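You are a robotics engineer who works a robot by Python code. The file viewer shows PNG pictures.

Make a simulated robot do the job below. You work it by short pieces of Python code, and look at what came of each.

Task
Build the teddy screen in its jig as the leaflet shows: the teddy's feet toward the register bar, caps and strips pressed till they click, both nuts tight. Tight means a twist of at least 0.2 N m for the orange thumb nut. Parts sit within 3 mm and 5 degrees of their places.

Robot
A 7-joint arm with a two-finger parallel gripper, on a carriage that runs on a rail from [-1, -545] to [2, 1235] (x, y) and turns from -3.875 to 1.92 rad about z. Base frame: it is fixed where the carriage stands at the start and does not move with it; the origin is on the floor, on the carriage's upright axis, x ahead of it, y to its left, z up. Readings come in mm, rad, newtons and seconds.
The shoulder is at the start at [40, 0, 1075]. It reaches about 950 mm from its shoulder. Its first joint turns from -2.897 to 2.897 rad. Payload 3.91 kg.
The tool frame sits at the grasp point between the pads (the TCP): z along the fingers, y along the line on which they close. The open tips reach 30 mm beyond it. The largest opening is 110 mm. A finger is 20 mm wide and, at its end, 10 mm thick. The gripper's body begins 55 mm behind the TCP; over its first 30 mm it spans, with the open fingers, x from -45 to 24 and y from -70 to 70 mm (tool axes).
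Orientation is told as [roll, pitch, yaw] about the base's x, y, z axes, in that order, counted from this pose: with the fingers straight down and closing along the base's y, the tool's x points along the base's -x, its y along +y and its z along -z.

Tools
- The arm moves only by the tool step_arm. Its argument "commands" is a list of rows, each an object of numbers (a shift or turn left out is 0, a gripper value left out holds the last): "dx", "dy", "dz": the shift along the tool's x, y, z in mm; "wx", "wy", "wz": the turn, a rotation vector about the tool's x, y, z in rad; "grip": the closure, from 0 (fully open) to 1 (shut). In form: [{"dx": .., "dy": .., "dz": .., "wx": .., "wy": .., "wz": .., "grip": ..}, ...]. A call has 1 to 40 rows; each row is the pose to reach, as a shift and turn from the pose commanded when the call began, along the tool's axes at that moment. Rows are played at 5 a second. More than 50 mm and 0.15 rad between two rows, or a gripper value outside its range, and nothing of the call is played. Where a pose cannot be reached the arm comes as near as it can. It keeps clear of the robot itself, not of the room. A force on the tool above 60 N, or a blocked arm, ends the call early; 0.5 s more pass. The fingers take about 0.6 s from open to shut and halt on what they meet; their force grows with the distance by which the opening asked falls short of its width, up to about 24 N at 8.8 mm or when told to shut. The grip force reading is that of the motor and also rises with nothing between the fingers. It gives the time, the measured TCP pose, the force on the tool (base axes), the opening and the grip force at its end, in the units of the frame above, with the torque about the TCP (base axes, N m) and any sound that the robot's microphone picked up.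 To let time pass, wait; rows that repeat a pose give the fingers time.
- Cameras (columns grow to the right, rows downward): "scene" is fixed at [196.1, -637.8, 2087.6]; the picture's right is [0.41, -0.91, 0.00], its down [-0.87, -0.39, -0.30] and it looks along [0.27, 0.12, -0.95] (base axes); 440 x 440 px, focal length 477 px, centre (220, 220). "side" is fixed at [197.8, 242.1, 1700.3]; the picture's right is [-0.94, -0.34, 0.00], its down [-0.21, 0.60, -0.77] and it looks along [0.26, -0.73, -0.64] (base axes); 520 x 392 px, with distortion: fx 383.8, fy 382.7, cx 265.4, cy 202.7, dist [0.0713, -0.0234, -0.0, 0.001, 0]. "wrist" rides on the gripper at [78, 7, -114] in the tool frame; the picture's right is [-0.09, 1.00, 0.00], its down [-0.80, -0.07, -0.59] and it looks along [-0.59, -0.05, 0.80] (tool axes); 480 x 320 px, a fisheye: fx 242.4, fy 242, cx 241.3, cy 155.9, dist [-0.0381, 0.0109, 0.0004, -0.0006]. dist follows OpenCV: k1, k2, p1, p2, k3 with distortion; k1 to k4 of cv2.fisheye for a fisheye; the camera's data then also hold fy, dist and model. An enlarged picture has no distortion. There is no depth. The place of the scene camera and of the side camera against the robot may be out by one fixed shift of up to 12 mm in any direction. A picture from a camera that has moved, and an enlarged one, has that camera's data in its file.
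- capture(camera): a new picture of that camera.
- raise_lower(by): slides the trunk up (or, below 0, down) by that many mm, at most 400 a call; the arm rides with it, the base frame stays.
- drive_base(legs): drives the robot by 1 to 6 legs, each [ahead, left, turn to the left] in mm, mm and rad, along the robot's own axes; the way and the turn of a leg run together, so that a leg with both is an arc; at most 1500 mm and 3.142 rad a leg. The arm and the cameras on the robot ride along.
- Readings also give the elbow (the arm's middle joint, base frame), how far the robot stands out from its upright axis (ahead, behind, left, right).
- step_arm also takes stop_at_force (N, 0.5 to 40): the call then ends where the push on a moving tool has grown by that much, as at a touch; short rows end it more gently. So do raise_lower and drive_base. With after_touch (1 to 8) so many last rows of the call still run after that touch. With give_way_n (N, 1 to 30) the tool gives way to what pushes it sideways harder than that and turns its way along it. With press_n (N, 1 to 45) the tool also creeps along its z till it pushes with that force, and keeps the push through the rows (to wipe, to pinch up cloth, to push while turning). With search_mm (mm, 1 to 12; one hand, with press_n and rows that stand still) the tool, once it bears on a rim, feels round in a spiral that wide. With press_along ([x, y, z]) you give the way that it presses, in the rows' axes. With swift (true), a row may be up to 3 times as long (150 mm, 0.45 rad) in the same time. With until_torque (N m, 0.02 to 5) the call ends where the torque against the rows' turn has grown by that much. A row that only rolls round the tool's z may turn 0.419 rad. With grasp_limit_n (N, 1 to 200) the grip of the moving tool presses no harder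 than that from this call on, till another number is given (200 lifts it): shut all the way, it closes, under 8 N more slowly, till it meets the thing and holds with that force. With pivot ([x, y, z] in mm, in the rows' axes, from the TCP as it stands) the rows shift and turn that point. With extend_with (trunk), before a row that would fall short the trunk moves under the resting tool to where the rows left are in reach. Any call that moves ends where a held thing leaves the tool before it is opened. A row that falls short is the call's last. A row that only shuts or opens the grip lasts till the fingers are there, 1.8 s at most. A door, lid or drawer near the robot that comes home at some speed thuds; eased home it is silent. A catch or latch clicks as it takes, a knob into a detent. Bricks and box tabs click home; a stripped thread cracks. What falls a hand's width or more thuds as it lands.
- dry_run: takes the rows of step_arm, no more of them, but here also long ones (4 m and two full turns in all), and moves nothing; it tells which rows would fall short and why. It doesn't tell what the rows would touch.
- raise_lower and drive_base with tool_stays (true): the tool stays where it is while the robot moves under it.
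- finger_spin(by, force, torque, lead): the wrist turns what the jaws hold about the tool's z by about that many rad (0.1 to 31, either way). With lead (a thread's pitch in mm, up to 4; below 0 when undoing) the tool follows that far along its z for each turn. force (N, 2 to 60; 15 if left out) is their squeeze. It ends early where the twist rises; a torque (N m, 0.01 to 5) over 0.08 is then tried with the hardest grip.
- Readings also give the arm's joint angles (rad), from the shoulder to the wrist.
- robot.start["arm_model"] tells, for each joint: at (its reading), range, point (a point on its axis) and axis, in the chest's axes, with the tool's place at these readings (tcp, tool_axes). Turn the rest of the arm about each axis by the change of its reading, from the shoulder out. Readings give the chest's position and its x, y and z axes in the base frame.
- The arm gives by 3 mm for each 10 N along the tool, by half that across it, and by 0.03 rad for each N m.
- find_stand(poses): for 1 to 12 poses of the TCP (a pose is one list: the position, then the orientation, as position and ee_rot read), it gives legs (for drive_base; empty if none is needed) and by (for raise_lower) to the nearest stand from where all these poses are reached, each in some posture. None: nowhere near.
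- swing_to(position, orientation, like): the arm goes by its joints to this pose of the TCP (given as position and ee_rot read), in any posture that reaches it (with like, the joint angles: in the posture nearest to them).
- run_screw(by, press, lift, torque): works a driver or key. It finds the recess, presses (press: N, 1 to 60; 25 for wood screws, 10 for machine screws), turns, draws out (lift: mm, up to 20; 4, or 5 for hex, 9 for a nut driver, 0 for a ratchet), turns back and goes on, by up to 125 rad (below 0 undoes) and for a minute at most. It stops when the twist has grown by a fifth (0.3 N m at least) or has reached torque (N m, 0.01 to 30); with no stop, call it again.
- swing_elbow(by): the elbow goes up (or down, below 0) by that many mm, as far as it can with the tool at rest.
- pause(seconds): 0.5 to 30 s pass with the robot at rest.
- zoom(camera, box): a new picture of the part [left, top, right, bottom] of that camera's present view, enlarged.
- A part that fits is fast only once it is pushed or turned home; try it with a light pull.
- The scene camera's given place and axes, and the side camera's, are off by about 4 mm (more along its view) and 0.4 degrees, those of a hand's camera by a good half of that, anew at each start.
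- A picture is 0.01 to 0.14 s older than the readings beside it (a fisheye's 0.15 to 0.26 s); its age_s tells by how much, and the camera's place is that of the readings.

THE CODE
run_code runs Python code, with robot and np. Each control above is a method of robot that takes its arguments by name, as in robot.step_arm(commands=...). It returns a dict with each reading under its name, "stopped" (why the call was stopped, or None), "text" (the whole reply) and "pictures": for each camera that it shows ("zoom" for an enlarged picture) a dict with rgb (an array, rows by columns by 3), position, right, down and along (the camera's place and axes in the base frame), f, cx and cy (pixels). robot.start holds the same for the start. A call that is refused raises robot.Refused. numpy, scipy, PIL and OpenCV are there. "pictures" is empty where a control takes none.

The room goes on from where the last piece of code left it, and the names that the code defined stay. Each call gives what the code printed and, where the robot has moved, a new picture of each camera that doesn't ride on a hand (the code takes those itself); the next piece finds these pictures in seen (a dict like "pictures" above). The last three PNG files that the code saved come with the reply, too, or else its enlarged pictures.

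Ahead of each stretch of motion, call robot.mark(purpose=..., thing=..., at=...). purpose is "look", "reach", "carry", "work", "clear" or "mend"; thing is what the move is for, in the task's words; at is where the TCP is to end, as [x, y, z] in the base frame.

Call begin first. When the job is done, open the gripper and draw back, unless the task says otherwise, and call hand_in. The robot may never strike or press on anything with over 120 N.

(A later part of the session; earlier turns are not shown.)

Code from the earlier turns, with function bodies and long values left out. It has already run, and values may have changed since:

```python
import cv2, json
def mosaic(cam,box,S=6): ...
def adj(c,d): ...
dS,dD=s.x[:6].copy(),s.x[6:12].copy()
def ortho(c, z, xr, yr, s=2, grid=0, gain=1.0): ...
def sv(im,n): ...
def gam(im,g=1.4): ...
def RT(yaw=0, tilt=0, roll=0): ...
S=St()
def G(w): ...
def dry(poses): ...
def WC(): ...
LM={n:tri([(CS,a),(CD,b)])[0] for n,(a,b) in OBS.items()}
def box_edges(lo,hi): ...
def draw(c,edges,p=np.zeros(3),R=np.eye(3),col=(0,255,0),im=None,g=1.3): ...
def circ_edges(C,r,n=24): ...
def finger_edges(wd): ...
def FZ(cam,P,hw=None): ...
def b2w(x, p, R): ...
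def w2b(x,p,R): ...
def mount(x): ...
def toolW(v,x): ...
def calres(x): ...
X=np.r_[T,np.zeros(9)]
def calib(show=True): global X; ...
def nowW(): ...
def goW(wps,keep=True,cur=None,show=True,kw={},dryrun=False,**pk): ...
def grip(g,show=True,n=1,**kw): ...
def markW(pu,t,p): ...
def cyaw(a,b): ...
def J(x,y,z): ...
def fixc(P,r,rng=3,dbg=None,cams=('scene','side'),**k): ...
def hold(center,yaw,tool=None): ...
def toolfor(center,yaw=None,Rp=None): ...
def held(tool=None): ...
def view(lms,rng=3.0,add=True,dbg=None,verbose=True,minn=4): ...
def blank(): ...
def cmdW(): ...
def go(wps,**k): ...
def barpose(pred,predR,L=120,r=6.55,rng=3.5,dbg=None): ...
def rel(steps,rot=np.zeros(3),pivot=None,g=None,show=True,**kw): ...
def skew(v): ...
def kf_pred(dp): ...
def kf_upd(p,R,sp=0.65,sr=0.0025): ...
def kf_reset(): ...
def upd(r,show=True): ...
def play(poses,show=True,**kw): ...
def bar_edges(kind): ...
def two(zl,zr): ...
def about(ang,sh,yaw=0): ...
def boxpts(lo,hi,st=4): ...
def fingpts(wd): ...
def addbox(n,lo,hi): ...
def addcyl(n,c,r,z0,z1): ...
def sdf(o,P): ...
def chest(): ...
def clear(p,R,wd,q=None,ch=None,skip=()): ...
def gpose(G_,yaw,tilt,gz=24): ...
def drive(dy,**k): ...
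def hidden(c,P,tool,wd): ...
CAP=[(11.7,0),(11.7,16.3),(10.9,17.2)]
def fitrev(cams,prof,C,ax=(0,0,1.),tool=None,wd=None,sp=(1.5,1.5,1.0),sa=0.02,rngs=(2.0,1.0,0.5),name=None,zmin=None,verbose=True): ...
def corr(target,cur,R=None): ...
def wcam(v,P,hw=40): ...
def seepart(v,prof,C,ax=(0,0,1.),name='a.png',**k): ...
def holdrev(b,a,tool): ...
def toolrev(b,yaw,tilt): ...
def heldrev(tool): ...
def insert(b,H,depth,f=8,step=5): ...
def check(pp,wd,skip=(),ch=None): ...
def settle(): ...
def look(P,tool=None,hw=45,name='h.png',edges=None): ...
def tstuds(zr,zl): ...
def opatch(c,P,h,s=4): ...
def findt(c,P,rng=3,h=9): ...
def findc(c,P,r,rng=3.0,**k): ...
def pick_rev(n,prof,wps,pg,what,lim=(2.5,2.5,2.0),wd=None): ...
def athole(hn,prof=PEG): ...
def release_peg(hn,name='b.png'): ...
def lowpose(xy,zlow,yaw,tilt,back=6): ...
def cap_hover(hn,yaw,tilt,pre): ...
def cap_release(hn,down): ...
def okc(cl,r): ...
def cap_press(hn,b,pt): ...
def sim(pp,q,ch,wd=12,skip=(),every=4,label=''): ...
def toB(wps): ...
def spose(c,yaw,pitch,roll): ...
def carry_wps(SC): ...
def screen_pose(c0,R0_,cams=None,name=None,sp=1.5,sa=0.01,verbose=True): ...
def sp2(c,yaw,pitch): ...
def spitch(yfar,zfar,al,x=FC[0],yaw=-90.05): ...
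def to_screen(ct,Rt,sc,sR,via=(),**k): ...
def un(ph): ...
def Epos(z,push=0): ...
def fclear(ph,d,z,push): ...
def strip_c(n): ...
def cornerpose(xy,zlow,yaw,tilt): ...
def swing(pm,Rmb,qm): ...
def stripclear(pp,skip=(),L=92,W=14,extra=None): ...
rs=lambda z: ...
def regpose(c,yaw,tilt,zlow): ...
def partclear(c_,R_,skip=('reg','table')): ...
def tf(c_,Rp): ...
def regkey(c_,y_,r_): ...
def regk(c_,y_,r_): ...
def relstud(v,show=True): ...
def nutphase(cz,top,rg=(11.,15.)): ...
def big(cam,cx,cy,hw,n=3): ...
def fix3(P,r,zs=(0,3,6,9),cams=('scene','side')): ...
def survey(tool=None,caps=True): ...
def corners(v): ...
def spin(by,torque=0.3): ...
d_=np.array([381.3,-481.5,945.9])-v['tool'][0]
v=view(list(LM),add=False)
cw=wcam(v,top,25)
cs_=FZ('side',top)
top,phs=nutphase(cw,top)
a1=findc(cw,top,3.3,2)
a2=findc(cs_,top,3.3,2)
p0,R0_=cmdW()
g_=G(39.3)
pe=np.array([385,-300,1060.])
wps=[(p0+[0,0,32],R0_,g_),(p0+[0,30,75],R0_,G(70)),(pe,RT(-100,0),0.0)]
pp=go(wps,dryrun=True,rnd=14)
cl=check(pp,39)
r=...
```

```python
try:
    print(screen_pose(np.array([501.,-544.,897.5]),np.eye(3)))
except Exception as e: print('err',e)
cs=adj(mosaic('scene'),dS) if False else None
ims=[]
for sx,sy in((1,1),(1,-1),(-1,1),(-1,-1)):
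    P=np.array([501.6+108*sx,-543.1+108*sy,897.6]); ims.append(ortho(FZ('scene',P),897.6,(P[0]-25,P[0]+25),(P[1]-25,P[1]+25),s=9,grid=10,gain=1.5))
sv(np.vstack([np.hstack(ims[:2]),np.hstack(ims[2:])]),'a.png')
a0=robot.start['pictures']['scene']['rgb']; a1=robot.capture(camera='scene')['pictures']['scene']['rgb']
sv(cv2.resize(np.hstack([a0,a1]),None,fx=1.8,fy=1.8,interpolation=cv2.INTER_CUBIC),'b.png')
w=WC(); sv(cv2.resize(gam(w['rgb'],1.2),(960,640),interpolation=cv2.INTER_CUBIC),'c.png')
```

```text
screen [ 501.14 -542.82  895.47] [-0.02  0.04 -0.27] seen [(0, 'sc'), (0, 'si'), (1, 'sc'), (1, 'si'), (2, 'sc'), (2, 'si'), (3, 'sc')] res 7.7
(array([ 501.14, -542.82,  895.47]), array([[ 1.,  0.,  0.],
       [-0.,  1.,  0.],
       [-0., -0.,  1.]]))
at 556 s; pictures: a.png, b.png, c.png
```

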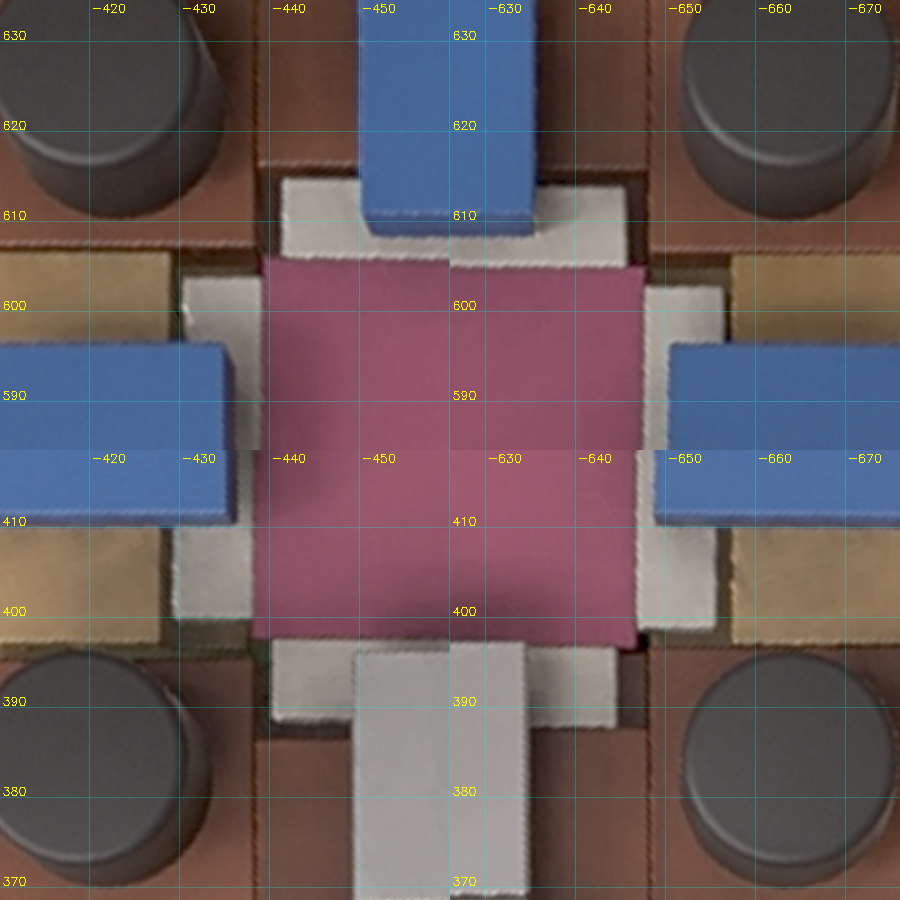

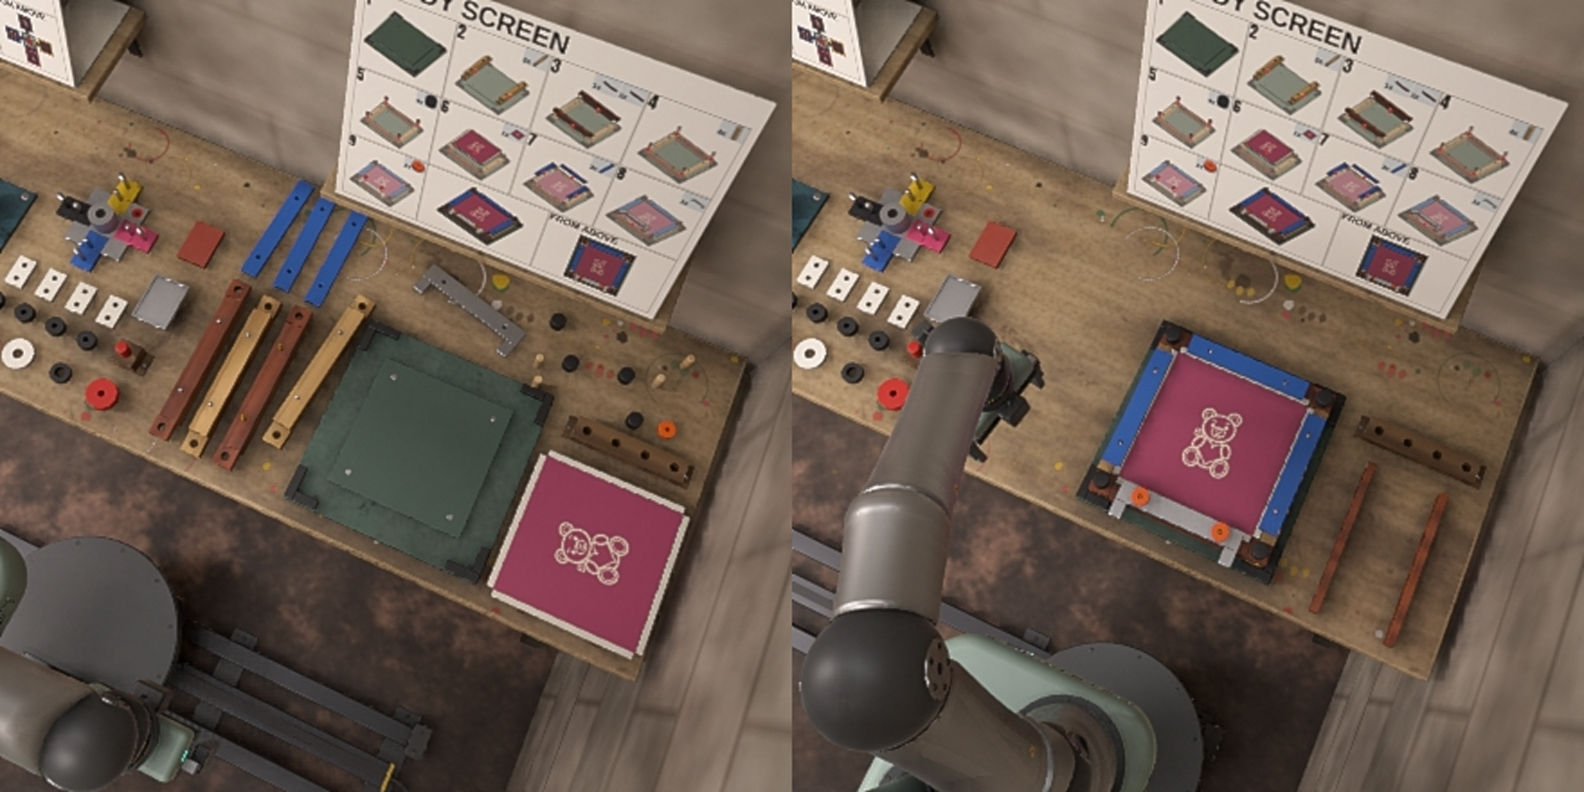

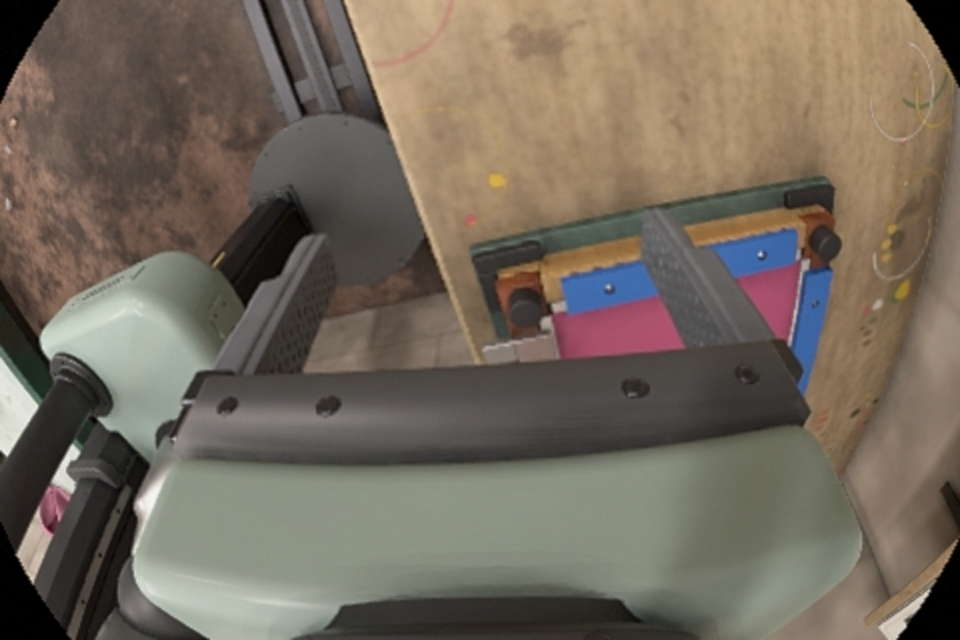

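Request:
hand_in()

```text
Handed in.
```

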